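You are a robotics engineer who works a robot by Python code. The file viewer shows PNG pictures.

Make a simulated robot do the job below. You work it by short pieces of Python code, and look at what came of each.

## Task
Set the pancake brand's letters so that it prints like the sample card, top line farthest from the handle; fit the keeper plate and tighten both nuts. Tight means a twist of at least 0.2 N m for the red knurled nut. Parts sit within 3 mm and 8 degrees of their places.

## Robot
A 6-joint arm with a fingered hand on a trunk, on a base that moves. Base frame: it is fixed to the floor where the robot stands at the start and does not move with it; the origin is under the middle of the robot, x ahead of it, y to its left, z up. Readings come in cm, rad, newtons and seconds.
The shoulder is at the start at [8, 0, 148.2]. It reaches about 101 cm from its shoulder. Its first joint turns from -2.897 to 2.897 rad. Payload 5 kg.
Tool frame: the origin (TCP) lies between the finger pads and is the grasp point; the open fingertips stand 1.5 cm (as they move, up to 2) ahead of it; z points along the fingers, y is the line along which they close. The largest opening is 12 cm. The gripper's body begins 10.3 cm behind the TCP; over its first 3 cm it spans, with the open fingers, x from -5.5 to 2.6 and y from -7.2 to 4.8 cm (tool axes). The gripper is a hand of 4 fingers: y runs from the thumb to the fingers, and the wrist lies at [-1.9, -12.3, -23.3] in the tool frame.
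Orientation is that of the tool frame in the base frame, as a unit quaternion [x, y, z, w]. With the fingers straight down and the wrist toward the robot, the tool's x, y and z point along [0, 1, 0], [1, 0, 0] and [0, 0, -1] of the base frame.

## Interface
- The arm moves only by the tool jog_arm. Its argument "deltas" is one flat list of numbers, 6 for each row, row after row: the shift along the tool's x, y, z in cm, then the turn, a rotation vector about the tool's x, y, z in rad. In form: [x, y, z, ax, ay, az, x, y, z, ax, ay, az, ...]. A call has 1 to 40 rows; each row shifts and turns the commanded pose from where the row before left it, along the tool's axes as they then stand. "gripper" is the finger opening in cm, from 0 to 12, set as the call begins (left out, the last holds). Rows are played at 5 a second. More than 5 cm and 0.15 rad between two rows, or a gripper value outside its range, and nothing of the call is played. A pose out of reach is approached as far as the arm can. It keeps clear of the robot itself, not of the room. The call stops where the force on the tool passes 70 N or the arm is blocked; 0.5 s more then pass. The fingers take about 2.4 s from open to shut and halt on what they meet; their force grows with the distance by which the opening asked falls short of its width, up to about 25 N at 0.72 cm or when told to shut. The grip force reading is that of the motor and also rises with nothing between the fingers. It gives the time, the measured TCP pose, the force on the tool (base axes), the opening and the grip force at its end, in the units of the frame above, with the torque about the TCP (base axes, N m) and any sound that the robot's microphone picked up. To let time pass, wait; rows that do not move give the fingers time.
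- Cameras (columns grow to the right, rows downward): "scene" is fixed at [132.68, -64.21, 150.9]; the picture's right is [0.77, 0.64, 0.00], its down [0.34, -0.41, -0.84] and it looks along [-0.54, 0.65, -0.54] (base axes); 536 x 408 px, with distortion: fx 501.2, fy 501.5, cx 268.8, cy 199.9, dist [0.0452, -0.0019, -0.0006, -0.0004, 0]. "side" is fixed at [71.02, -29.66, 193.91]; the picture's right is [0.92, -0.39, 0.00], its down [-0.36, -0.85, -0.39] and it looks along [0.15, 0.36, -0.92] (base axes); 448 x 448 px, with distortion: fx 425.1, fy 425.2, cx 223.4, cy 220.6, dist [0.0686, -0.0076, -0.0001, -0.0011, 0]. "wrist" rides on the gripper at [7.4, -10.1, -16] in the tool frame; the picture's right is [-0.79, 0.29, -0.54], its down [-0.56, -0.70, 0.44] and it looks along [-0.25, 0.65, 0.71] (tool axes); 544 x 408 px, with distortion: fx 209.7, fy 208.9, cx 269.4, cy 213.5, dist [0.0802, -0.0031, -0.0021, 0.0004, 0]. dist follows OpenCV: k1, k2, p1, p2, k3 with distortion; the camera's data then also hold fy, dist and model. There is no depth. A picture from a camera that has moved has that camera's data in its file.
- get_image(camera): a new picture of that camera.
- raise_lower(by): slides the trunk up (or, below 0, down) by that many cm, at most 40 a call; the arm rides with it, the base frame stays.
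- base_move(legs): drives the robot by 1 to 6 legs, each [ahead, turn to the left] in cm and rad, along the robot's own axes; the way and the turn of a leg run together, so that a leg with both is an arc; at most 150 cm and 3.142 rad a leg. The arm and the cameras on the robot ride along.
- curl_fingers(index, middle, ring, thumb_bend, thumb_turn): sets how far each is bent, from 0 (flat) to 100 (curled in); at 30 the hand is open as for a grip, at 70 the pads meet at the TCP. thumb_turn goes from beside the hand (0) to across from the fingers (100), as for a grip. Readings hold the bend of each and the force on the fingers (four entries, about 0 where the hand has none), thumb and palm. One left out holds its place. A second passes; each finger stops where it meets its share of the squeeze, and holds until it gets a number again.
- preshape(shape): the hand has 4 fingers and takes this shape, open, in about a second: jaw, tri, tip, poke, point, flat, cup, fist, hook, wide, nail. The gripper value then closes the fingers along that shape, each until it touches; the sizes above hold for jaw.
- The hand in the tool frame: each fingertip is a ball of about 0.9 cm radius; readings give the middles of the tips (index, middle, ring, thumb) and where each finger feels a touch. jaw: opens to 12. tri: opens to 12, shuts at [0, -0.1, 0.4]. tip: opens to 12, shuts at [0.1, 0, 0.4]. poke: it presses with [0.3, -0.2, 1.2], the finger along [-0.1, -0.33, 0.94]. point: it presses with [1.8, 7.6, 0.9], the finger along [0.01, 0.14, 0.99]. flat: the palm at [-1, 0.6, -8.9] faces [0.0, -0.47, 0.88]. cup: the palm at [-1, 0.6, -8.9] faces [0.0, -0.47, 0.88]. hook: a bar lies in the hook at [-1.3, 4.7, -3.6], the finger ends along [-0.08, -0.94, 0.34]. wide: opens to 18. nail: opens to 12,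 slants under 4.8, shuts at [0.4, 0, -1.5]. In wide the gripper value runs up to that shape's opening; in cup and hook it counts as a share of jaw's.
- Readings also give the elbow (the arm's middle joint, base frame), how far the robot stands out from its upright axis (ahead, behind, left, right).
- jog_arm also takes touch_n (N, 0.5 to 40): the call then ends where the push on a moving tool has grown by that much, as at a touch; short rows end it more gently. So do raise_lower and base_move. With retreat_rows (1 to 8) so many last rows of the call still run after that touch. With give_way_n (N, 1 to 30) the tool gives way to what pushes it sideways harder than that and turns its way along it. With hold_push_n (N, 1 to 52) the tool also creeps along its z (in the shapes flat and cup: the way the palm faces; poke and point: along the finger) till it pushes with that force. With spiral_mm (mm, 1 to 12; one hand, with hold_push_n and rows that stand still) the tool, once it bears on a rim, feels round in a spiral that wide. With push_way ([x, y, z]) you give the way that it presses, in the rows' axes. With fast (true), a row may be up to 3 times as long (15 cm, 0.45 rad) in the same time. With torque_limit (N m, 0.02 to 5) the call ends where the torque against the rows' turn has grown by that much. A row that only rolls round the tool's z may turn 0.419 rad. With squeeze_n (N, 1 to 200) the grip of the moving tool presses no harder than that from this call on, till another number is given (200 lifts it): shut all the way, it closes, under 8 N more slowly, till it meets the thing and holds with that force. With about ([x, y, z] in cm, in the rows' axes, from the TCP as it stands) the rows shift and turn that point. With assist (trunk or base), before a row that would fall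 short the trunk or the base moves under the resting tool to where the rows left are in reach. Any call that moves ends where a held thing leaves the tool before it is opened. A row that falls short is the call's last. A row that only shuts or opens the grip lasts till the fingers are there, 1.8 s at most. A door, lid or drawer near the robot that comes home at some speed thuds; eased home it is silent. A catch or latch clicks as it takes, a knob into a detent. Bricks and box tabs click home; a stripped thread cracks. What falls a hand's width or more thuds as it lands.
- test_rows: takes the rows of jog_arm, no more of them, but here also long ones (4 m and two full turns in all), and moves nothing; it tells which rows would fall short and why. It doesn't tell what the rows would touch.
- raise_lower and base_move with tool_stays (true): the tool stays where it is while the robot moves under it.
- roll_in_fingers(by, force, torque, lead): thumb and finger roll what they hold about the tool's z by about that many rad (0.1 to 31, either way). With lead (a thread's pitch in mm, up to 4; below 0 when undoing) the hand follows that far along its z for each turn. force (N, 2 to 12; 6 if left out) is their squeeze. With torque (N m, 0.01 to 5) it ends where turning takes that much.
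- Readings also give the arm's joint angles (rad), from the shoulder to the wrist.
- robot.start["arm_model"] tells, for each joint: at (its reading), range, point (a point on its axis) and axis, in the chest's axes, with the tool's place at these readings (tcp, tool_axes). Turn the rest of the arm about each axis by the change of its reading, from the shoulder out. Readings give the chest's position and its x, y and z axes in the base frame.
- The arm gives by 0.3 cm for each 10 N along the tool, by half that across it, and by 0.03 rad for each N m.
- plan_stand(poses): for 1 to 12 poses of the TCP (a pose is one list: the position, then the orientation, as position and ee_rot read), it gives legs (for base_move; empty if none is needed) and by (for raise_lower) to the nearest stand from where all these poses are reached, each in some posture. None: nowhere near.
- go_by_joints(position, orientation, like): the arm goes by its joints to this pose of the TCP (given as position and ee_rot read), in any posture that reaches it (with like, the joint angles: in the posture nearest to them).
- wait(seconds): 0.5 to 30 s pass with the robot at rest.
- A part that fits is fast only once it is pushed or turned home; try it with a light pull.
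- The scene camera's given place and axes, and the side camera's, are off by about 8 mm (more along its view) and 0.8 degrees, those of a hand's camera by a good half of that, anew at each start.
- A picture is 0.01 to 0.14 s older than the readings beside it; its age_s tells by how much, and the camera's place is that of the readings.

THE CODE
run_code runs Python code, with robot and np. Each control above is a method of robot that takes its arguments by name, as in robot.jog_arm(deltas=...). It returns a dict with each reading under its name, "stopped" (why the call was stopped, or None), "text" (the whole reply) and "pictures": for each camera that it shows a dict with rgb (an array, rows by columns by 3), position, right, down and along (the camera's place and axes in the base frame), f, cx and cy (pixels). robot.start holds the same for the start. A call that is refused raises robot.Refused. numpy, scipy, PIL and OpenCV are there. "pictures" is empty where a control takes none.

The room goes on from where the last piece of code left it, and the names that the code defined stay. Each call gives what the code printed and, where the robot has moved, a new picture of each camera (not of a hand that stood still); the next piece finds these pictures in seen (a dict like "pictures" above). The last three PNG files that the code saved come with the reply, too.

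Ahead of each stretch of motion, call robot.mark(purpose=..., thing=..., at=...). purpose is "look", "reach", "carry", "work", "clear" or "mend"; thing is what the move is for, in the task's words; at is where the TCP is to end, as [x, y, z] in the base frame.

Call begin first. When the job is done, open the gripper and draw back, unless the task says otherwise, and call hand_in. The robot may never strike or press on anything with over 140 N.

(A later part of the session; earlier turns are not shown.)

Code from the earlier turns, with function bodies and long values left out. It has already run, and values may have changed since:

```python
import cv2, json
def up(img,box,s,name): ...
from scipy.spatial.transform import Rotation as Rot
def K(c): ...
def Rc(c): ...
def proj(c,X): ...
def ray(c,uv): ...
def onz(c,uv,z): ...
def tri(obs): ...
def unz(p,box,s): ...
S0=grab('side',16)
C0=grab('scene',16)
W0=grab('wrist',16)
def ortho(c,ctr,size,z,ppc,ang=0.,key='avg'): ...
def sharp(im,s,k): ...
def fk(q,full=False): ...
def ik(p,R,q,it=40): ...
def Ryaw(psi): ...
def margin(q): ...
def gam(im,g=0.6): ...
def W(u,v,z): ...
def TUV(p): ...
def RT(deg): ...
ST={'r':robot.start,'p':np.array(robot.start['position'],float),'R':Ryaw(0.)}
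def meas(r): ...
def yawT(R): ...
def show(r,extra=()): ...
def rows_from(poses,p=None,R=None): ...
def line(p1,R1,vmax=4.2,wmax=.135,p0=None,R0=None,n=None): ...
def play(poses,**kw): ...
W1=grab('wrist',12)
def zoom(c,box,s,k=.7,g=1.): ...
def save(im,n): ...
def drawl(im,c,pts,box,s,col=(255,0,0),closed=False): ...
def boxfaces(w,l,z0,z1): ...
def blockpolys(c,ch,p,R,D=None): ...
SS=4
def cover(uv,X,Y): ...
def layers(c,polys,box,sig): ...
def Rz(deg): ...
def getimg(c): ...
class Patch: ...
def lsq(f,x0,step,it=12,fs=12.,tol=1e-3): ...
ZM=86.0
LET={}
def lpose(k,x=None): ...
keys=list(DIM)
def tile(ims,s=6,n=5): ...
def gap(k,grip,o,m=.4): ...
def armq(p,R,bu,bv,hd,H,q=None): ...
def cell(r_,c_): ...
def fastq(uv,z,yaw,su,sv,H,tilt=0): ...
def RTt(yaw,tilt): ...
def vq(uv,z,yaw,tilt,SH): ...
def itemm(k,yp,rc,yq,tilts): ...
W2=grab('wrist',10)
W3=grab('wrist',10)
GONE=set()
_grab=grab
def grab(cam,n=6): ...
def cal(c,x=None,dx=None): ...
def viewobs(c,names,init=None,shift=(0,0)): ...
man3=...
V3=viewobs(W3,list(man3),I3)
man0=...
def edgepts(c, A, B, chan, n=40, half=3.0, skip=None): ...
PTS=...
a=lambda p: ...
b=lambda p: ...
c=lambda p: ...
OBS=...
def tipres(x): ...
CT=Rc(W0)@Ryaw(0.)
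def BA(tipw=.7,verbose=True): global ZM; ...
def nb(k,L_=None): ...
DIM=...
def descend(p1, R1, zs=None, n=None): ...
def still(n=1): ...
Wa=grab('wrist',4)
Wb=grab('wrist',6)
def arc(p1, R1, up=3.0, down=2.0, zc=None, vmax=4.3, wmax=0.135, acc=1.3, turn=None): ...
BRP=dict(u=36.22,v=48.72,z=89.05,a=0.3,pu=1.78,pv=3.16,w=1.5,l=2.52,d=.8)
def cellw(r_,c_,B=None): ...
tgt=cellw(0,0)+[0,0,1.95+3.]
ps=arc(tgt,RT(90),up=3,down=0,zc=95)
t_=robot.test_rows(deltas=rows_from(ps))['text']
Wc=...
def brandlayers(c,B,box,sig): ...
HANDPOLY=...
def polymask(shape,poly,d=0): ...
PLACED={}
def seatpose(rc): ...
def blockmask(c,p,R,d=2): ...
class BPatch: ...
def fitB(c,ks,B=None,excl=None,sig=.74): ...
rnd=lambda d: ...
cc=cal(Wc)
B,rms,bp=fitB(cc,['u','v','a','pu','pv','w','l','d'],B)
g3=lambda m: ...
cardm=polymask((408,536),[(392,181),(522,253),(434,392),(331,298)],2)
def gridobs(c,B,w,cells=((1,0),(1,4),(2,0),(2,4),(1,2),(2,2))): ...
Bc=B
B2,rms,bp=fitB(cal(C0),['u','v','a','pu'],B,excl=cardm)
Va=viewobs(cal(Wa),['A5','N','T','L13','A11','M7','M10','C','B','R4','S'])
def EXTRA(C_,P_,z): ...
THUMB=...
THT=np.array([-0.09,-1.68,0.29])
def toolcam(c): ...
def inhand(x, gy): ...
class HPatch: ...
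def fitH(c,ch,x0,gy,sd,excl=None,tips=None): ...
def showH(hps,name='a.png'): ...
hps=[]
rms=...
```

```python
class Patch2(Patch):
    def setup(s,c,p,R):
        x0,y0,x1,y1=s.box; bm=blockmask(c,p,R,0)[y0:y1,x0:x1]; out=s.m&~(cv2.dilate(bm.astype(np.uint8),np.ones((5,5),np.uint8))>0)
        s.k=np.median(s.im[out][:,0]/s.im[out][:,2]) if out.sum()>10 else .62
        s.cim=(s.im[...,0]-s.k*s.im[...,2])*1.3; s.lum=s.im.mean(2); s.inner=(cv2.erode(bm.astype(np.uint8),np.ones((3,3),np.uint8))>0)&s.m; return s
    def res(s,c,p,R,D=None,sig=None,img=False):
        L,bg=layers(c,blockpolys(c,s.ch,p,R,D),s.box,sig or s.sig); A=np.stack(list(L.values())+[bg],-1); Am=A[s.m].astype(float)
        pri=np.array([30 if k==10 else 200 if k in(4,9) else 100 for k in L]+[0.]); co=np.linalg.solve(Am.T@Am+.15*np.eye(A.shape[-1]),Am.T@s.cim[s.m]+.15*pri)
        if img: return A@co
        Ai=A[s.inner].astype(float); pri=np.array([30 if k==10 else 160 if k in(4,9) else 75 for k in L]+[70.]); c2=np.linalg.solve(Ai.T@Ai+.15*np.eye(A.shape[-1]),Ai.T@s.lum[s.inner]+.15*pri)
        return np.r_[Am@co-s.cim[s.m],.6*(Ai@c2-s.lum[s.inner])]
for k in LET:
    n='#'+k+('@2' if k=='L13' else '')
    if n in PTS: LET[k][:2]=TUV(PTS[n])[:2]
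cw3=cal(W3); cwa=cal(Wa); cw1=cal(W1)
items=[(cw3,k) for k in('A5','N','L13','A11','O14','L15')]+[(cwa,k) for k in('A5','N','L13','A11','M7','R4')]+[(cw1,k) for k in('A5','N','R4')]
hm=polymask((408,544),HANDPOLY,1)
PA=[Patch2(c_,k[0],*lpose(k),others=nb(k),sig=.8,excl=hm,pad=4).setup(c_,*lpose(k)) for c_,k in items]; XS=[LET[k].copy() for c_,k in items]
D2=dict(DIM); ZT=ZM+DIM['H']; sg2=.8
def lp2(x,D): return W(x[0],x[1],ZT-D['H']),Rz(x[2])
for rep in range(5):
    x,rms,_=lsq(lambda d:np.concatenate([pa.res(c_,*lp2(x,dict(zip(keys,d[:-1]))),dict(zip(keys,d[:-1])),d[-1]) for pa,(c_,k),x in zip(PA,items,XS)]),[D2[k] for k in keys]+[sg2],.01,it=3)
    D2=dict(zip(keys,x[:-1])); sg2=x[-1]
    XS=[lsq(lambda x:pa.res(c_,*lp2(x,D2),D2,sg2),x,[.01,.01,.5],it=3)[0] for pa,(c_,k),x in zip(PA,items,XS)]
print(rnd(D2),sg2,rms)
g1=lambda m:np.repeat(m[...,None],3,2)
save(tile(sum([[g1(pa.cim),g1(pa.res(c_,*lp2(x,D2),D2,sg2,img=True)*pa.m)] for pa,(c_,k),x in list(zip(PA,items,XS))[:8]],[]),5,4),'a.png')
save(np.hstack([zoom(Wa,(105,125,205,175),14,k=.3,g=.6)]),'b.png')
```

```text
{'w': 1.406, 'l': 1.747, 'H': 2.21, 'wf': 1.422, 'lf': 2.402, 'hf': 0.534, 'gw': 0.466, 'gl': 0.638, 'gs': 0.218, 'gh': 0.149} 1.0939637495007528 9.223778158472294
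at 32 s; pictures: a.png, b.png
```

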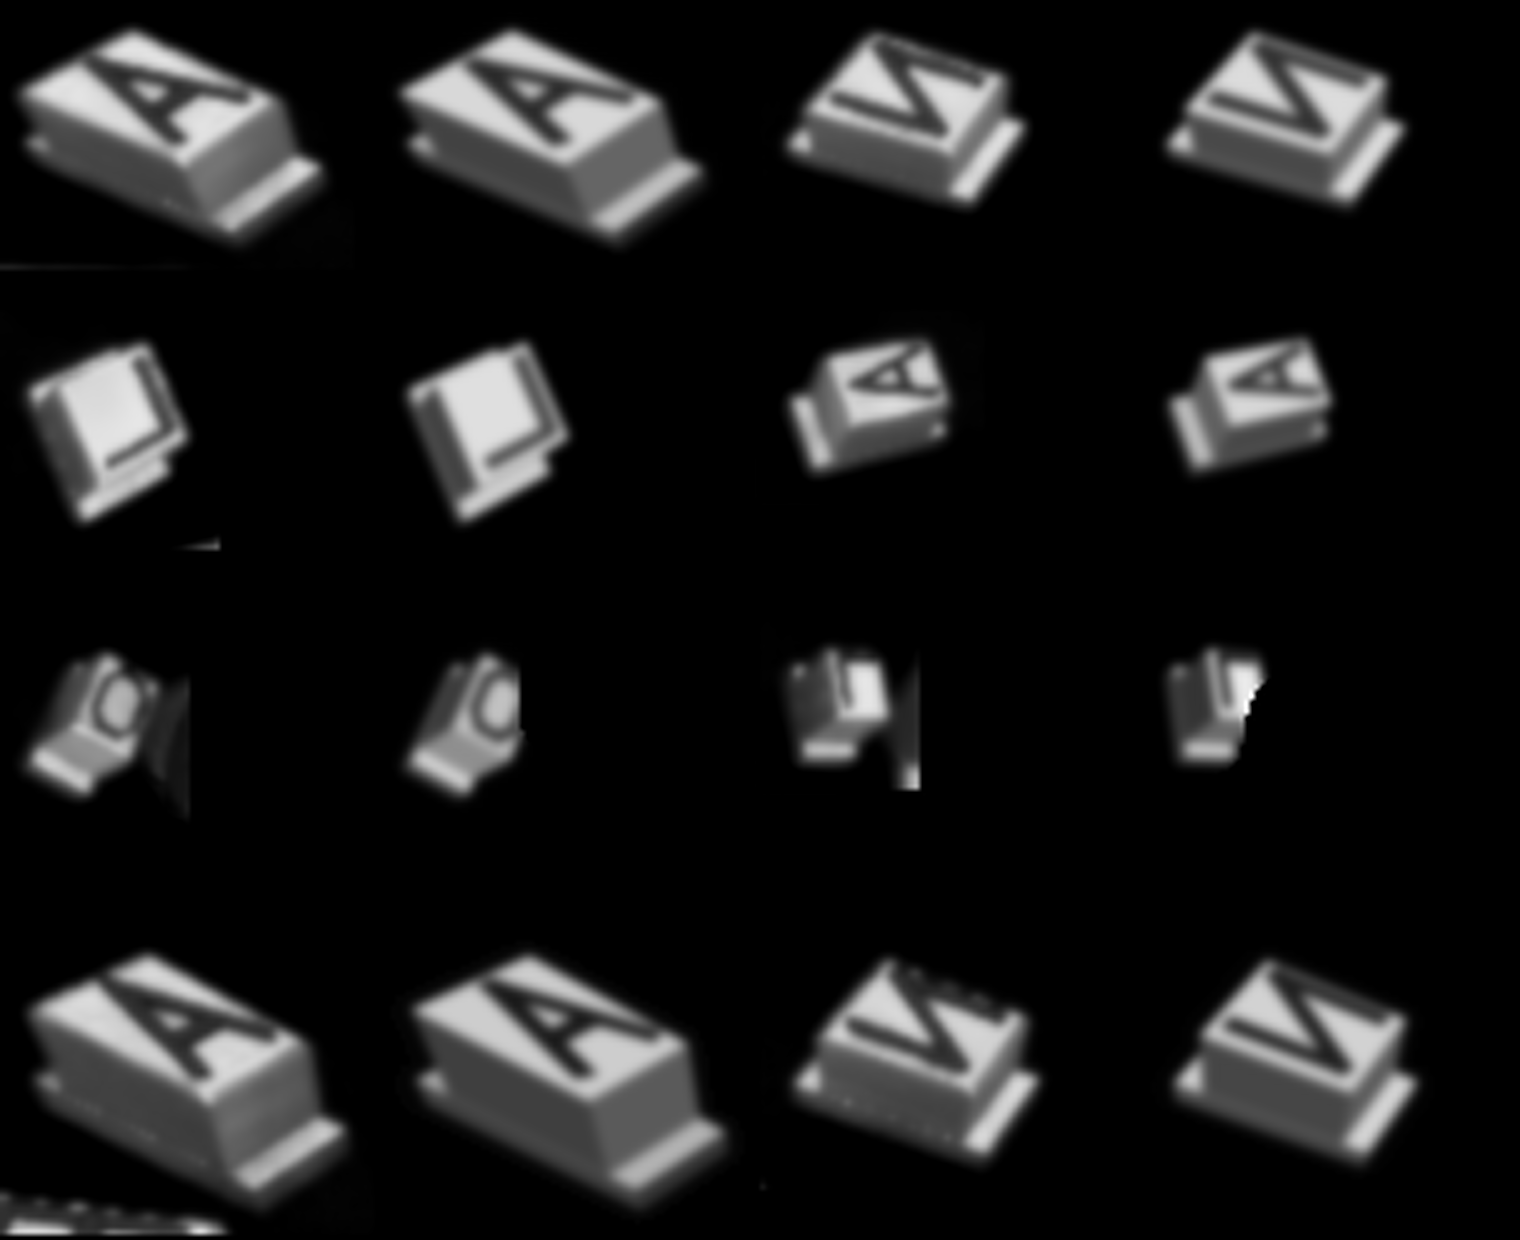

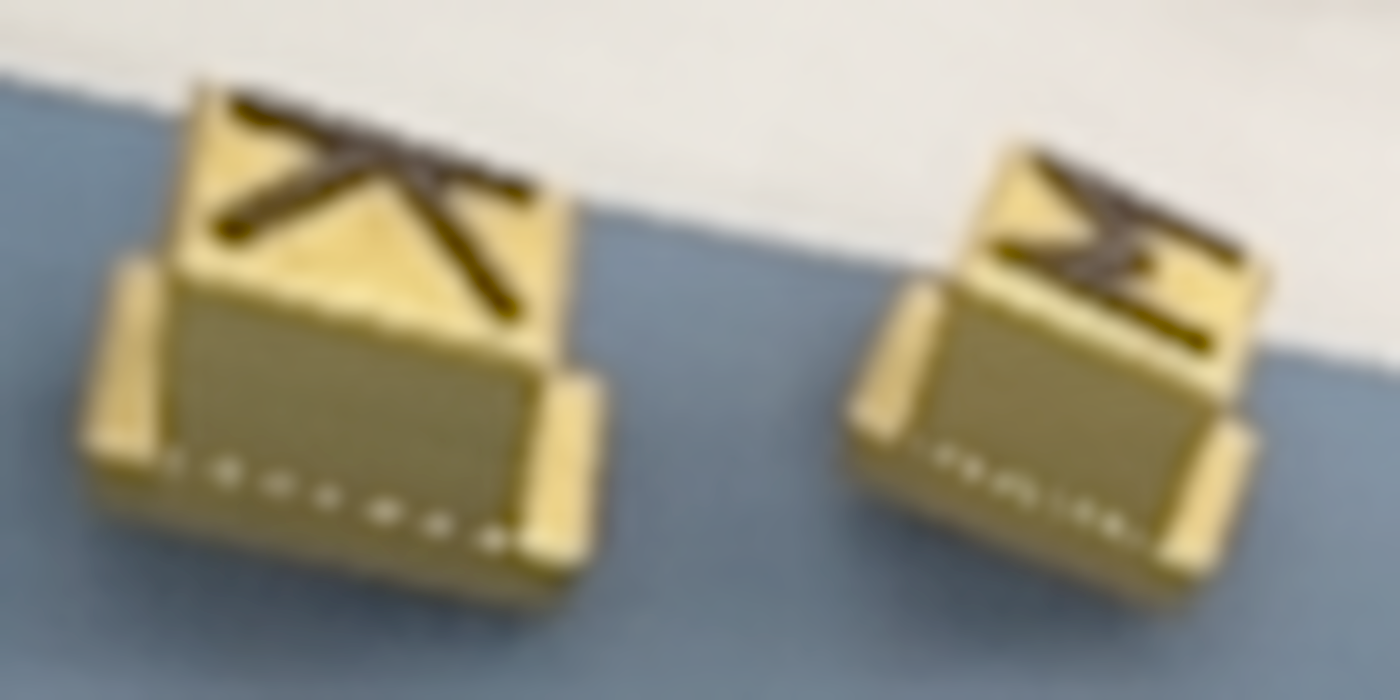

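```python
DIM=dict(D2); ZM=ZT-DIM['H']; SGC=1.09
def viewobs(c,names,init=None,excl=None):
    out={}
    for k in names:
        L_=(init or LET); x=L_[k].copy(); p,R=lpose(k,x); uv=proj(c,p+[0,0,1.])[0]
        if not(14<uv[0]<c['rgb'].shape[1]-14 and 14<uv[1]<c['rgb'].shape[0]-14): continue
        for rep in range(2):
            dlt=np.r_[x[:2]-L_[k][:2],0]
            oth=[lpose(o,L_[o]+dlt) for o in L_ if o!=k and o not in GONE and np.linalg.norm(L_[o][:2]-L_[k][:2])<7]
            pa=Patch2(c,k[0],*lpose(k,x),others=oth,sig=SGC,pad=4,excl=excl).setup(c,*lpose(k,x))
            x,rms,_=lsq(lambda x:pa.res(c,*lpose(k,x)),x,[.01,.01,.5],tol=3e-4)
        out[k]=(x,rms,proj(c,lpose(k,x)[0]+[0,0,DIM['H']*.8])[0],pa)
    return out
GONE.discard('O14'); Lold={k:v.copy() for k,v in LET.items()}; Lold['L13']=np.r_[TUV(PTS['#L13'])[:2],105]
OBS=[o for o in OBS if o[1][0]!='#']; YAW={k:[] for k in LET}
TH_OPEN=polymask((408,544),THUMB+[-2.5,6.5],2)|polymask((408,544),[(262,232),(270,220),(300,180),(400,180),(400,300),(282,262),(280,240),(272,244)],1)
for c_,nm,ini,ex in((W0,list(man0),Lold,None),(W1,[k for k in LET if k!='G'],Lold,None),(W2,[k for k in LET if k!='G'],Lold,None),(W3,list(man3),LET,TH_OPEN),(Wa,list(Va),LET,TH_OPEN)):
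    V=viewobs(cal(c_),nm,ini,ex)
    for k,(x,rms,uv,pa) in V.items():
        OBS.append((c_,'#'+k+('@2' if k=='L13' and ini is LET else ''),uv,5. if rms<12 else 2.5)); YAW[k].append(round(x[2],1))
GONE.add('O14'); print(YAW); BA()
def syncLET():
    for k in LET:
        n='#'+k+('@2' if k=='L13' else '')
        if n in PTS: LET[k][:2]=TUV(PTS[n])[:2]
syncLET()
for k in LET: LET[k][2]=np.median(YAW[k][-2:] if k=='L13' else YAW[k])
def inhand(x,gy):
    R=Rot.from_rotvec(np.radians(x[3:6])).as_matrix()@Ryaw(np.pi/2).T@Rot.from_euler('z',np.radians(gy)).as_matrix()
    return x[:3]-R@[0,0,DIM['H']-.4],R
HPatch.res.__defaults__=(SGC,False)
hps=[]
for c_ in(Wa,Wb,Wc):
    pb,Rb_=meas(Wb['st']); x0=np.r_[Rb_.T@(W(*LET['O14'][:2],ZM+DIM['H']-.4)-pb),0,0,0]
    x,rms,hp,sd=fitH(c_,'O',x0,0,[.3,.3,.003,10,10,10]); print(x0,x,rms,sd,'foot',inhand(x,0)[0]); hps.append((hp,x))
showH(hps)
BRP['z']=float(PTS['g12'][2]); B,rms,bp=fitB(cal(Wc),['u','v','a','pu','pv','w','l','d'],{**Bc,'z':BRP['z'],'u':36.28,'v':49.27}); BRP.update(B); print(rnd(B))
```

```text
{'O1': [np.float64(39.8), np.float64(39.6)], 'E': [np.float64(39.6), np.float64(39.4)], 'R3': [np.float64(311.7), np.float64(311.9)], 'R4': [np.float64(171.9), np.float64(173.0), np.float64(173.4)], 'A5': [np.float64(144.1), np.float64(143.4), np.float64(144.2), np.float64(144.1)], 'N': [np.float64(151.4), np.float64(151.3), np.float64(151.9), np.float64(152.0)], 'M7': [np.float64(111.2), np.float64(111.6), np.float64(111.3), np.float64(111.3)], 'T': [np.float64(88.8), np.float64(89.0), np.float64(88.8), np.float64(88.3), np.float64(88.4)], 'K': [np.float64(171.9), np.float64(172.5), np.float64(171.9)], 'M10': [np.float64(158.5), np.float64(158.6), np.float64(158.5), np.float64(158.6)], 'A11': [np.float64(192.2), np.float64(193.2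), np.float64(193.6), np.float64(192.6), np.float64(192.6)], 'C': [np.float64(109.9), np.float64(111.5), np.float64(113.1), np.float64(110.6), np.float64(110.6)], 'L13': [np.float64(105.7), np.float64(105.7), np.float64(106.1), np.float64(106.7), np.float64(106.6)], 'O14': [np.float64(50.5), np.float64(52.5), np.float64(52.1), np.float64(52.3)], 'L15': [np.float64(262.2), np.float64(261.9), np.float64(261.2), np.float64(263.4)], 'G': [np.float64(355.8)], 'B': [np.float64(184.3), np.float64(182.6), np.float64(182.6), np.float64(184.0), np.float64(183.5)], 'S': [np.float64(36.5), np.float64(32.1), np.float64(32.0), np.float64(31.5), np.float64(33.6)]}
wrist [ 0.253  0.53  -0.155] [0.285 0.281 0.354] sd [0.072 0.076 0.125] [0.114 0.079 0.081] tool [-0.457 -0.4   -0.013]
side [-0.134 -0.186 -0.217  0.001 -0.002  0.004] scene [-0.5   -0.531 -0.956  0.002  0.007  0.015]
ZM 86.77535890235767 0.1396599211680406 tips [-0.41  -1.997 -0.07  -0.334 -0.254 -0.345] rms 0.46747180181856235
dv [0.058 0.024 0.04  0.001 0.001 0.   ]
b1 [26.517 54.726 88.85 ]; b2 [46.22  54.754 88.823]; b4 [26.711 43.381 88.828]; g10 [32.716 49.196 88.845]; g12 [36.302 49.239 88.845]; g14 [39.889 49.283 88.845]; g20 [32.754 46.027 88.845]; g22 [36.34  46.07  88.845]; g24 [39.927 46.113 88.845]; k1 [48.96  18.407 88.302]; k2 [48.748  2.082 88.287]; matA [ 7.978 17.987 86.778]; matB [40.677 17.998 86.743]; matC [40.675  1.654 86.763]; matD [ 7.968  1.702 86.774]; nut1 [28.874 24.204 87.352]; nut2 [ 5.337 48.17  87.436]; 
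[-0.025  0.142  0.365  0.     0.     0.   ] [-0.118  0.039  0.365  2.945  1.34   0.348] 11.240102927776878 [0.008 0.013 0.003 0.857 0.549 0.89 ] foot [-0.075 -0.054  2.172]
[-0.025  0.142  0.365  0.     0.     0.   ] [-0.097  0.024  0.365  1.016  1.036 -2.012] 12.176128288992729 [0.01  0.017 0.003 1.862 0.647 1.419] foot [-0.065 -0.009  2.174]
[-0.025  0.142  0.365  0.     0.     0.   ] [-0.163 -0.023  0.365  0.758  1.559 -2.248] 5.044884506100512 [0.012 0.021 0.003 1.955 0.713 1.752] foot [-0.114 -0.048  2.174]
{'u': 36.281, 'v': 49.249, 'z': 88.845, 'a': 0.703, 'pu': 1.793, 'pv': 3.169, 'w': 1.511, 'l': 2.52, 'd': 0.778, 'W': 19.45, 'L': 11.2}
at 32 s; pictures: a.png
```

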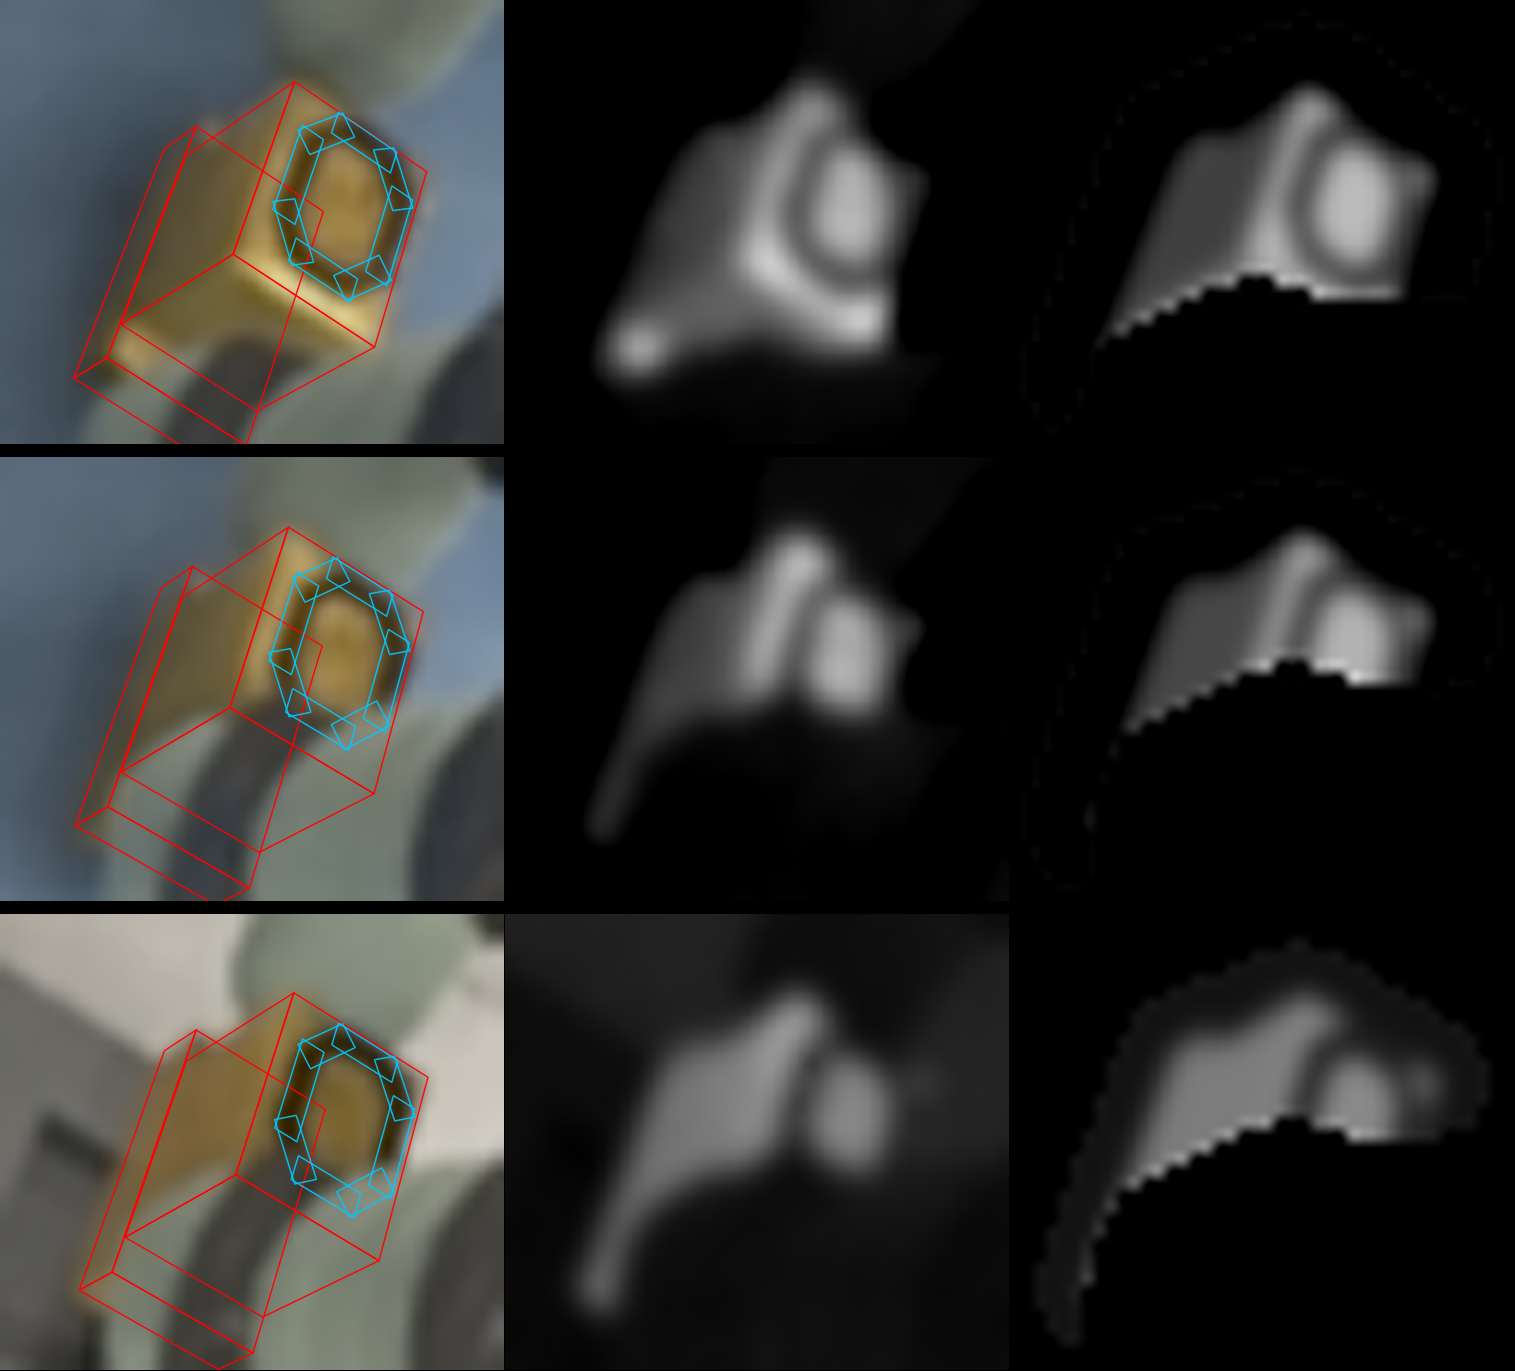

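```python
HX=hps[-1][1].copy()
def placepose(rc,hx,gy,h,B=None,tilt=(0,0)):
    B=B or BRP; f,_=inhand(hx,gy); x2=hx.copy(); x2[3:5]=tilt; _,Rh=inhand(x2,gy); R=Rz(90+B['a'])@Rh.T
    return cellw(*rc,B)+[0,0,h]-R@f,R
p1,R1=placepose((0,0),HX,0,.4); print(TUV(p1),yawT(R1))
r=play(descend(p1,R1),touch_n=2); show(r,('fingertips','touch'))
def gapcheck(c,ch,rc,hx,gy,sd=(.2,.2,.003,2,2,4),ks=('u','v','a')):
    B,rb,bp=fitB(cal(c),list(ks)); cc=cal(c); ex=np.zeros((408,544),bool)
    for o in PLACED: ex|=blockmask(cc,*seatpose(o),2)
    tc=toolcam(c); ex&=~blockmask(tc,*inhand(hx,gy),0)|False
    x,rms,hp,s_=fitH(c,ch,hx,gy,sd,ex); f,Rh=inhand(x,gy)
    Rw=Rc(cc).T@Rc(tc); pw=cc['position']-Rw@tc['position']; fw=pw+Rw@f; Rb=Rz(90+B['a']); e=Rb.T@(fw-cellw(*rc,B)); er=np.degrees(Rot.from_matrix(Rb.T@Rw@Rh).as_rotvec())
    print('brand',[round(B[k],3) for k in ks],round(rb,1),'| hand',x,round(rms,1),'| foot-pocket',e,'rot',er.round(1))
    return dict(B=B,x=x,e=e,er=er,hp=hp,bp=bp)
def overlay(c,g,rc,ch,gy,name='b.png',box=(215,215,305,315),s=11):
    im=zoom(c,box,s,g=.7).copy(); cc=cal(c); B=g['B']; Rb=Rz(90+B['a']); a_,b_=B['w']/2,B['l']/2
    im2=im.copy()
    for r_ in range(3):
        for c_ in range(5): drawl(im2,cc,cellw(r_,c_,B)+np.array([(-a_,-b_,0),(a_,-b_,0),(a_,b_,0),(-a_,b_,0)])@Rb.T,np.array(box[:2]),s,(0,255,0) if (r_,c_)==rc else (0,120,255),True)
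    tc=toolcam(c)
    for k,f in blockpolys(tc,None,*inhand(g['x'],gy)): drawl(im2,tc,f,np.array(box[:2]),s,(255,0,0),True)
    save(np.hstack([im,im2]),name)
Wd=grab('wrist',6); g=gapcheck(Wd,'O',(0,0),HX,0); overlay(Wd,g,(0,0),'O',0,s=8)
```

```text
[32.543 52.424 91.419] 88.4558363506038
t 33.3 stop None uvz [32.473 52.472 91.53 ] yaw 88.6 zax [-0.002  0.002 -1.   ] F [0.2, -0.1, -0.1] open 1.59 grip 8.0 ff [6.6, 0.0, 0.0, 0.0, 6.5, 0.0]
   fingertips [[0.18, 1.53, 0.52], [-1.19, -0.3, -6.93], [-3.28, -0.57, -7.79], [-0.09, -1.68, 0.29]]
   touch [[0.18, 0.85, 0.5], None, None, [0.03, -0.85, 0.31]]
brand [36.38, 49.413, 0.692] 14.7 | hand [-0.16  -0.033  0.365  0.488  0.953 -3.116] 4.9 | foot-pocket [-0.205 -0.001  0.543] rot [-0.4  1.1  1.2]
at 33 s; pictures: scene, wrist, side, b.png
```

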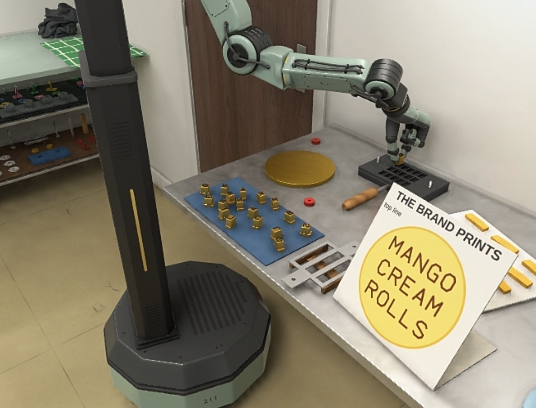

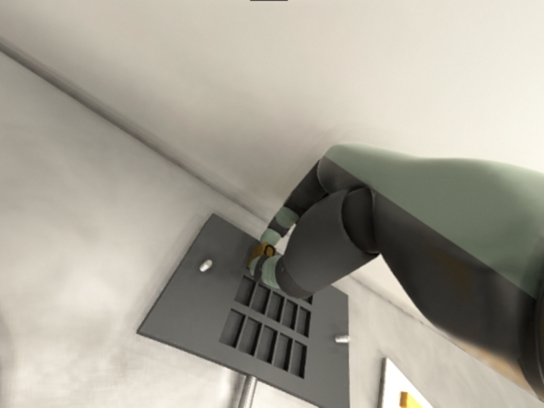

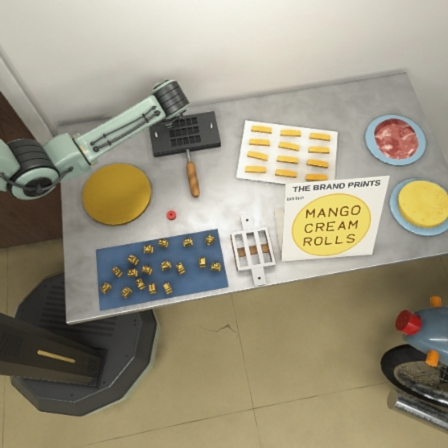

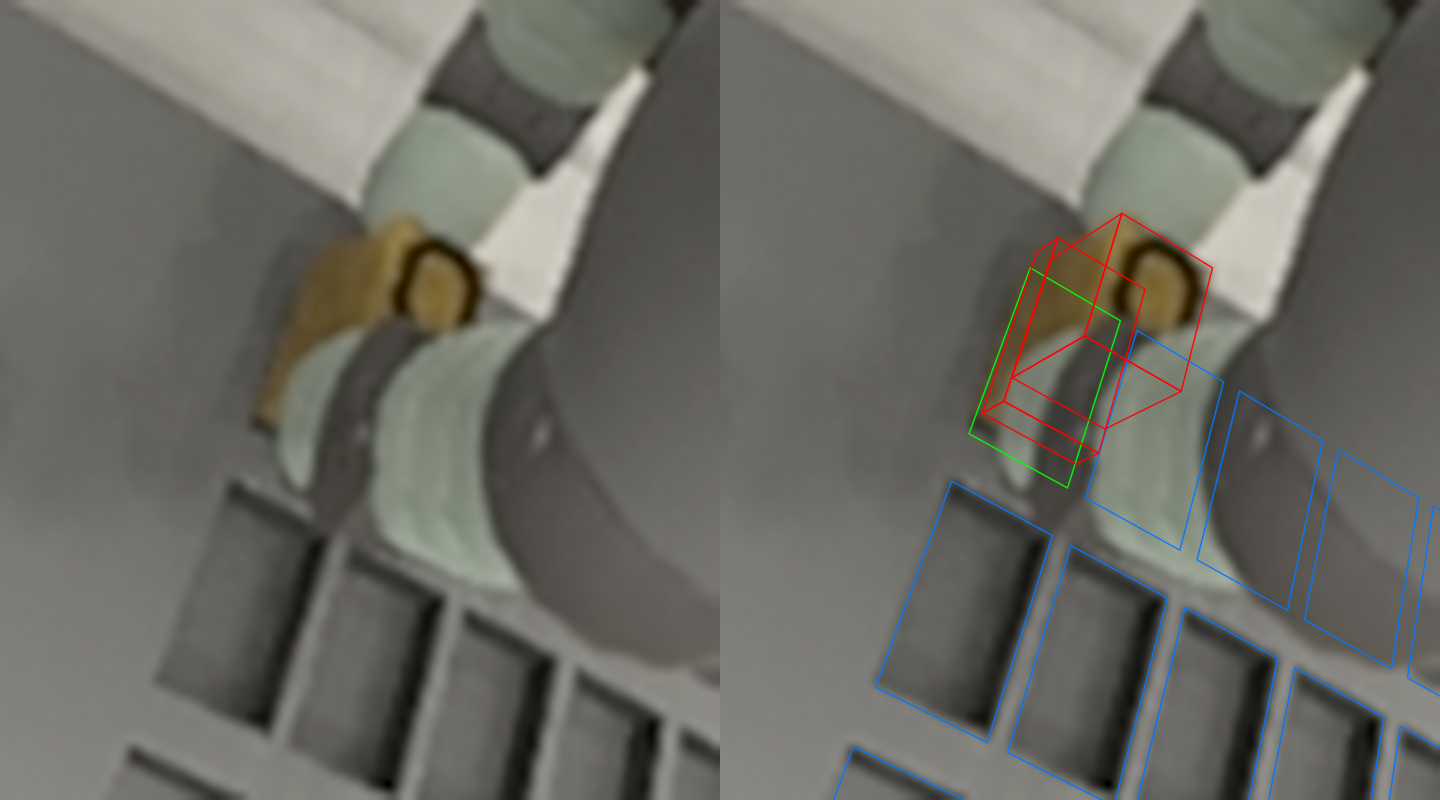

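```python
for c_ in(Wc,Wd):
    B,rb,bp=fitB(cal(c_),['u','v','z','a']); print(rnd(B),rb)
    B,rb,bp=fitB(cal(c_),['u','v','a','pu','pv','w','l','d']); print(rnd(B),rb)
    p,R=meas(c_['st']); print(R.T@(c_['position']-p), np.degrees(Rot.from_matrix((Rc(c_)@R).T@CT).as_rotvec()))
g=gapcheck(Wd,'O',(0,0),HX,0,ks=('u','v','z','a'))
r=robot.wait(seconds=.5); show(r)
We=grab('wrist',6); print(We['position'],Wd['position']); g2=gapcheck(We,'O',(0,0),HX,0,ks=('u','v','z','a'))
Cd=grab('scene',10); cc=cal(Cd); Bs,rb,bp=fitB(cc,['u','v','a'],excl=cardm|polymask((408,536),[(385,140),(415,140),(415,172),(385,172)])); print(rnd(Bs))
im=zoom(Cd,(380,140,430,190),20,g=.7).copy()
Rb=Rz(90+Bs['a']); a_,b_=Bs['w']/2,Bs['l']/2
for r_ in range(3):
    for c_ in range(5): drawl(im,cc,cellw(r_,c_,Bs)+np.array([(-a_,-b_,0),(a_,-b_,0),(a_,b_,0),(-a_,b_,0)])@Rb.T,np.array([380,140]),20,(0,120,255),True)
for k,f in blockpolys(cc,None,cellw(0,0,Bs)+Rb@g['e'],Rb): drawl(im,cc,f,np.array([380,140]),20,(255,0,0),True)
save(im,'a.png')
```

```text
{'u': 36.279, 'v': 49.248, 'z': 88.848, 'a': 0.703, 'pu': 1.793, 'pv': 3.169, 'w': 1.511, 'l': 2.52, 'd': 0.778, 'W': 19.45, 'L': 11.2} 12.21230549196558
{'u': 36.281, 'v': 49.249, 'z': 88.845, 'a': 0.703, 'pu': 1.793, 'pv': 3.169, 'w': 1.511, 'l': 2.521, 'd': 0.777, 'W': 19.45, 'L': 11.2} 12.213915073776462
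[  7.503 -10.156 -15.994] [ 0.015 -0.017 -0.027]
{'u': 36.313, 'v': 49.386, 'z': 88.954, 'a': 0.711, 'pu': 1.793, 'pv': 3.169, 'w': 1.511, 'l': 2.52, 'd': 0.778, 'W': 19.45, 'L': 11.2} 14.084319778493608
{'u': 36.382, 'v': 49.438, 'z': 88.845, 'a': 0.691, 'pu': 1.803, 'pv': 3.198, 'w': 1.517, 'l': 2.535, 'd': 0.814, 'W': 19.45, 'L': 11.2} 13.97500342041235
[  7.407 -10.15  -16.111] [ 0.025  0.039 -0.171]
brand [36.313, 49.386, 88.954, 0.711] 14.1 | hand [-0.16  -0.033  0.365  0.488  0.953 -3.116] 4.9 | foot-pocket [-0.138  0.026  0.433] rot [-0.4  1.1  1.2]
t 33.8 stop None uvz [32.473 52.472 91.54 ] yaw 88.6 zax [ 0.     0.002 -1.   ] F [-0.2, -0.2, -0.1] open 1.59 grip 7.8 ff [6.5, 0.1, 0.0, 0.1, 6.5, 0.0]
[ 75.64  38.39 107.65] [ 75.66  38.39 107.64]
brand [36.313, 49.383, 88.963, 0.712] 14.2 | hand [-0.158 -0.026  0.365  0.793  1.046 -2.964] 5.1 | foot-pocket [-0.146  0.024  0.442] rot [-0.7  1.2  1. ]
{'u': 36.303, 'v': 49.246, 'z': 88.845, 'a': -0.02, 'pu': 1.793, 'pv': 3.169, 'w': 1.511, 'l': 2.52, 'd': 0.778, 'W': 19.45, 'L': 11.2}
at 34 s; pictures: scene, wrist, side, a.png
```

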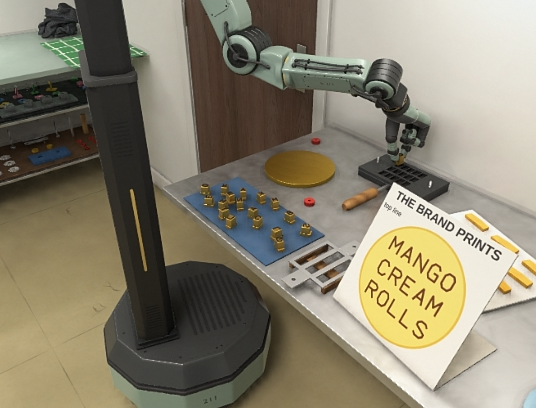

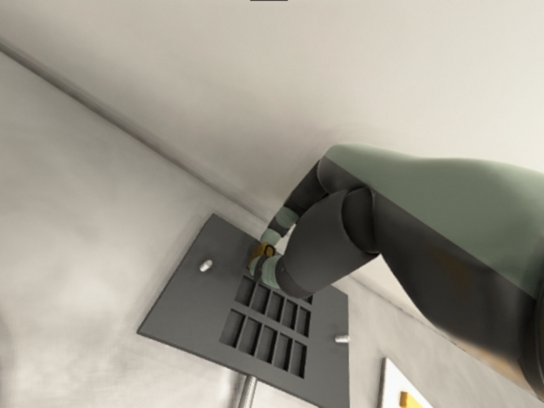

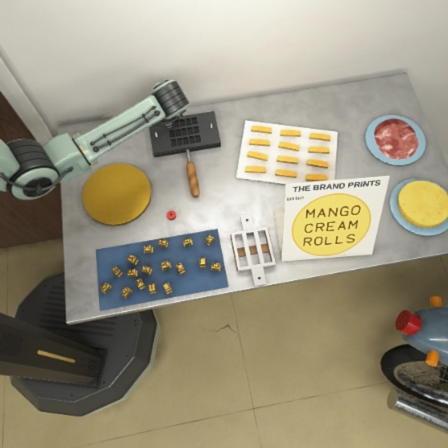

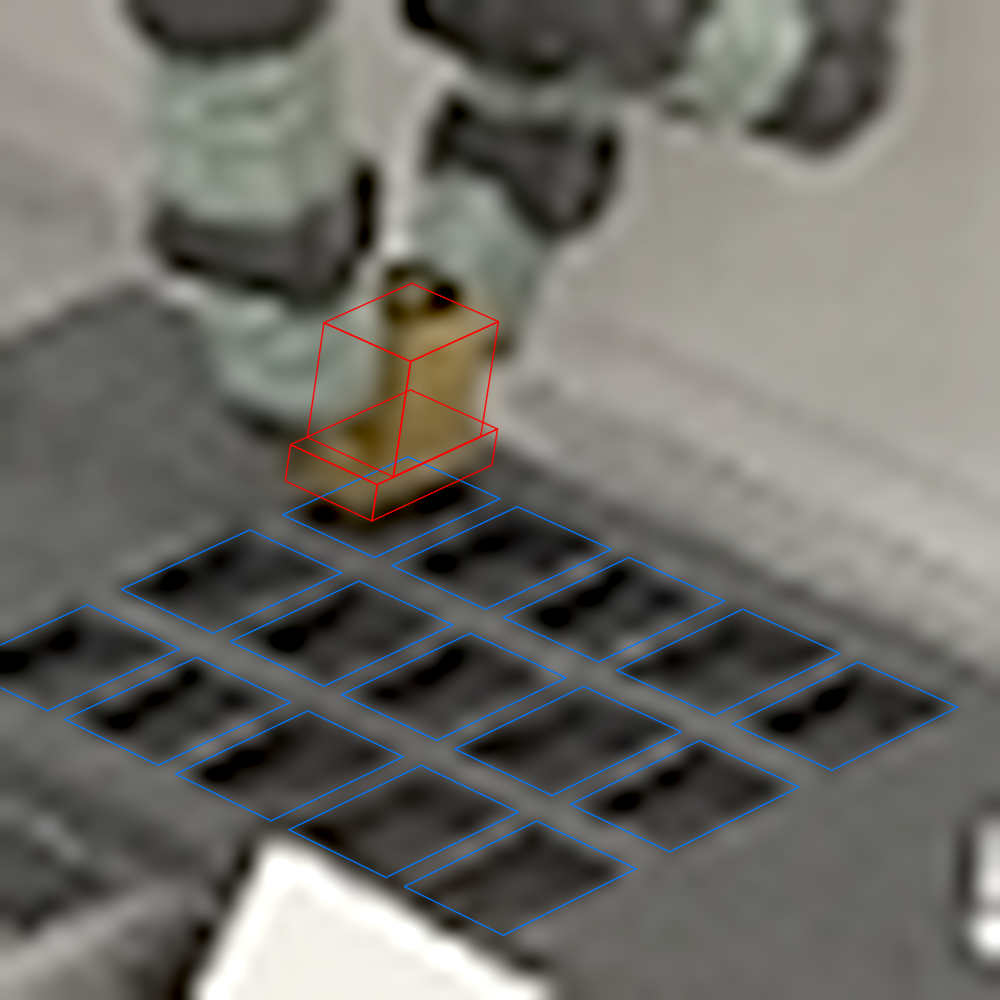

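```python
CP=np.array([7.42,-10.2,-16.06])
def withcmd(c,p,R):
    if 'rep' not in c: c['rep']={k:np.array(c[k]) for k in('position','right','down','along')}
    c['cmd']=(np.array(p),np.array(R)); c['position']=p+R@CP; c['right'],c['down'],c['along']=CT@R.T; return c
def toolcam(c):
    d=dict(c); d['position']=CP.copy(); d['right'],d['down'],d['along']=CT; return cal(d)
def grab(cam,n=6):
    p=_grab(cam,n); p['cam']=cam; p['st']=ST['r']
    if cam=='wrist': withcmd(p,ST['p'],ST['R'])
    return p
pc_=W(36.22,48.72,89.05)+Rz(90.3)@[-2*1.78,3.16,0]+[0,0,4.95]
withcmd(Wc,pc_,RT(90)); withcmd(Wd,p1,R1); withcmd(We,p1,R1)
withcmd(W3,W(33.214,5.035,92.5),RT(51.889)); withcmd(Wa,W(32.077,4.652,88.869),RT(52.308)); withcmd(Wb,W(32.077,4.652,88.869),RT(52.308))
for c_ in(Wc,Wd,W3,Wa):
    print('cmd-rep',c_['position']-c_['rep']['position'],np.degrees(Rot.from_matrix(Rc(c_).T@Rc(c_['rep'])).as_rotvec()))
for c_ in(Wc,Wd):
    B,rb,bp=fitB(cal(c_),['u','v','z','a'],{**BRP,'pu':1.8,'pv':3.2}); print(rnd(B),rb)
for c_ in(W3,Wa):
    V=viewobs(cal(c_),['A5','N','T','L13','A11','M7','M10','C'],LET,TH_OPEN); print([(k,(V[k][0]-LET[k])[:2].round(2)) for k in V])
```

```text
cmd-rep [ 0.143 -0.086 -0.02 ] [ 0.119 -0.113 -0.011]
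cmd-rep [-0.016 -0.046 -0.161] [-0.113 -0.143 -0.32 ]
cmd-rep [ 0.015 -0.001  0.02 ] [-0.093  0.021 -0.018]
cmd-rep [-0.022  0.049 -0.071] [-0.141 -0.078 -0.175]
{'u': 36.509, 'v': 49.287, 'z': 88.787, 'a': 0.67, 'pu': 1.8, 'pv': 3.2, 'w': 1.511, 'l': 2.52, 'd': 0.778, 'W': 19.45, 'L': 11.2} 12.422593088796788
{'u': 36.429, 'v': 49.283, 'z': 88.775, 'a': 0.39, 'pu': 1.8, 'pv': 3.2, 'w': 1.511, 'l': 2.52, 'd': 0.778, 'W': 19.45, 'L': 11.2} 13.988968267223653
[('A5', array([ 0.01, -0.08])), ('N', array([-0.01, -0.07])), ('T', array([-0.02, -0.04])), ('L13', array([-0.03, -0.05])), ('A11', array([-0.03, -0.07])), ('M7', array([-0.01, -0.05])), ('M10', array([-0.02, -0.07])), ('C', array([-0.05, -0.06]))]
[('A5', array([ 0.07, -0.03])), ('N', array([ 0.05, -0.03])), ('T', array([ 0.04, -0.02])), ('L13', array([ 0.04, -0.02])), ('A11', array([ 0.05, -0.02])), ('M7', array([ 0.05, -0.01])), ('M10', array([ 0.06, -0.03])), ('C', array([ 0.06, -0.02]))]
at 34 s; pictures: none, as the robot has not moved
```

```python
BRP.update(pu=1.8,pv=3.2,w=1.515,l=2.53,d=.8,u=36.47,v=49.285,z=88.78,a=.5)
B,rb,bp=fitB(cal(Wd),['u','v','z','a']); gridobs(Wd,B,6.)
OBS=[o for o in OBS if not(o[0] is Wc)]; B,rb,bp=fitB(cal(Wc),['u','v','z','a']); gridobs(Wc,B,6.)
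def EXTRA(C_,P_,z):
    g=[n for n in P_ if n[0]=='g']; G=np.array([P_[n] for n in g]); A=np.array([[1,int(n[1]),int(n[2])] for n in g],float)
    co=np.linalg.lstsq(A,G[:,:2],rcond=None)[0]
    return np.r_[(G[:,2]-G[:,2].mean())/.01,(A@co-G[:,:2]).ravel()/.01,[(P_[n][2]-G[:,2].mean())/.1 for n in('b1','b2','b4')],(co[1]@co[2])/.01,(np.linalg.norm(co[1])-3.2)/.003,(np.linalg.norm(co[2])-1.8)/.002]
BA(); syncLET()
BRP.update(u=float(TUV(PTS['g12'])[0]),v=float(TUV(PTS['g12'])[1]),z=float(PTS['g12'][2]))
HX[2]=88.869-(ZM+DIM['H']-.4); print(HX)
g=gapcheck(We,'O',(0,0),HX,0,ks=('u','v','z','a'),sd=(.2,.2,.003,1,1,3))
```

```text
wrist [ 0.247  0.505 -0.153] [0.252 0.286 0.43 ] sd [0.071 0.072 0.123] [0.09  0.076 0.076] tool [-0.439 -0.383 -0.02 ]
side [-0.161 -0.222 -0.261  0.001 -0.001  0.006] scene [-0.602 -0.561 -1.091  0.002  0.008  0.017]
ZM 86.74566906908247 0.13849469056808233 tips [-0.345 -1.881 -0.016 -0.215 -0.132 -0.161] rms 0.4495294638332545
dv [0.047 0.023 0.044 0.001 0.001 0.001]
b1 [26.667 54.786 88.779]; b2 [46.39  54.768 88.751]; b4 [26.832 43.435 88.759]; g10 [32.855 49.258 88.774]; g12 [36.455 49.285 88.774]; g14 [40.055 49.313 88.774]; g20 [32.88  46.058 88.775]; g22 [36.48  46.085 88.775]; g24 [40.079 46.113 88.775]; k1 [49.041 18.395 88.256]; k2 [48.788  2.05  88.248]; matA [ 8.031 18.047 86.748]; matB [40.742 17.991 86.712]; matC [40.706  1.635 86.733]; matD [ 7.975  1.742 86.745]; nut1 [28.953 24.237 87.308]; nut2 [ 5.451 48.27  87.37 ]; 
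[-0.163 -0.023  0.314  0.758  1.559 -2.248]
brand [36.424, 49.291, 88.748, 0.347] 14.0 | hand [-0.1   -0.026  0.314  0.737  1.    -2.836] 5.1 | foot-pocket [-0.196 -0.096  0.548] rot [-0.7  1.   0.9]
at 34 s; pictures: none, as the robot has not moved
```

```python
def insert(e,dyaw,depth,step=.14,touch=2.,**kw):
    Rb=Rz(90+BRP['a']); p=ST['p']-Rb@[e[0],e[1],0]; R=Rot.from_euler('z',np.radians(-dyaw)).as_matrix()@ST['R']
    tot=e[2]+depth; z0=max(0,min(e[2]-.25,.6)); n=max(1,int(np.ceil((tot-z0)/step)))
    ps=[(p-[0,0,z0*.6],R)]+[(p-[0,0,z0+(tot-z0)*i/n],R) for i in range(n+1)]
    r=play(ps,touch_n=touch,**kw); pm,_=meas(r)
    print('aim',TUV(ps[-1][0]),'sunk below rim ~',round(p[2]-e[2]-pm[2],2)); return r,ps
r,ps=insert([-.19,-.08,.53],.9,.85); show(r,('fingertips','touch')); print(r['text'][:300])
Wf=grab('wrist',6); g=gapcheck(Wf,'O',(0,0),HX,0,ks=('u','v','z','a'),sd=(.2,.2,.003,3,3,3)); overlay(Wf,g,(0,0),'O',0,s=8)
```

```text
aim [32.732 52.506 90.039] sunk below rim ~ 0.56
t 36.5 stop stopped in row 10: the force on the tool changed by as much as was asked; the commanded pose now lies on the row's line, as far along as the tool got uvz [32.581 52.722 90.33 ] yaw 87.6 zax [ 0.  0. -1.] F [0.1, 0.1, 0.2] open 1.59 grip 8.3 ff [6.5, 0.0, 0.1, 0.0, 6.8, 0.0]
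   fingertips [[0.18, 1.53, 0.52], [-1.19, -0.3, -6.93], [-3.28, -0.57, -7.79], [-0.09, -1.68, 0.29]]
   touch [[0.1, 0.88, 0.43], None, None, [0.04, -0.93, 0.29]]
time_s: 36.5
position: [85.42, 46.72, 90.33]
ee_rot: [0.13, 0.992, 0.0, 0.0]
ft_force: [0.1, 0.1, 0.2]
moment: [0.01, 0.02, 0.0]
opening: 1.59
grasp_force: 8.3
shape: tip
bend: [65.0, 100.0, 100.0, 65.0, 100.0]
finger forces: [6.5, 0.0, 0.1, 0.0, 6.8, 0.0]
fingertips: [[0.18, 1.53, 0.52], [-1.19, -0
brand [36.298, 49.422, 88.885, 0.469] 14.5 | hand [-0.153  0.006  0.314 -1.102 -3.591 -3.315] 4.8 | foot-pocket [ 0.178  0.16  -0.674] rot [ 1.  -3.6  0.4]
at 36 s; pictures: scene, wrist, side, b.png
```

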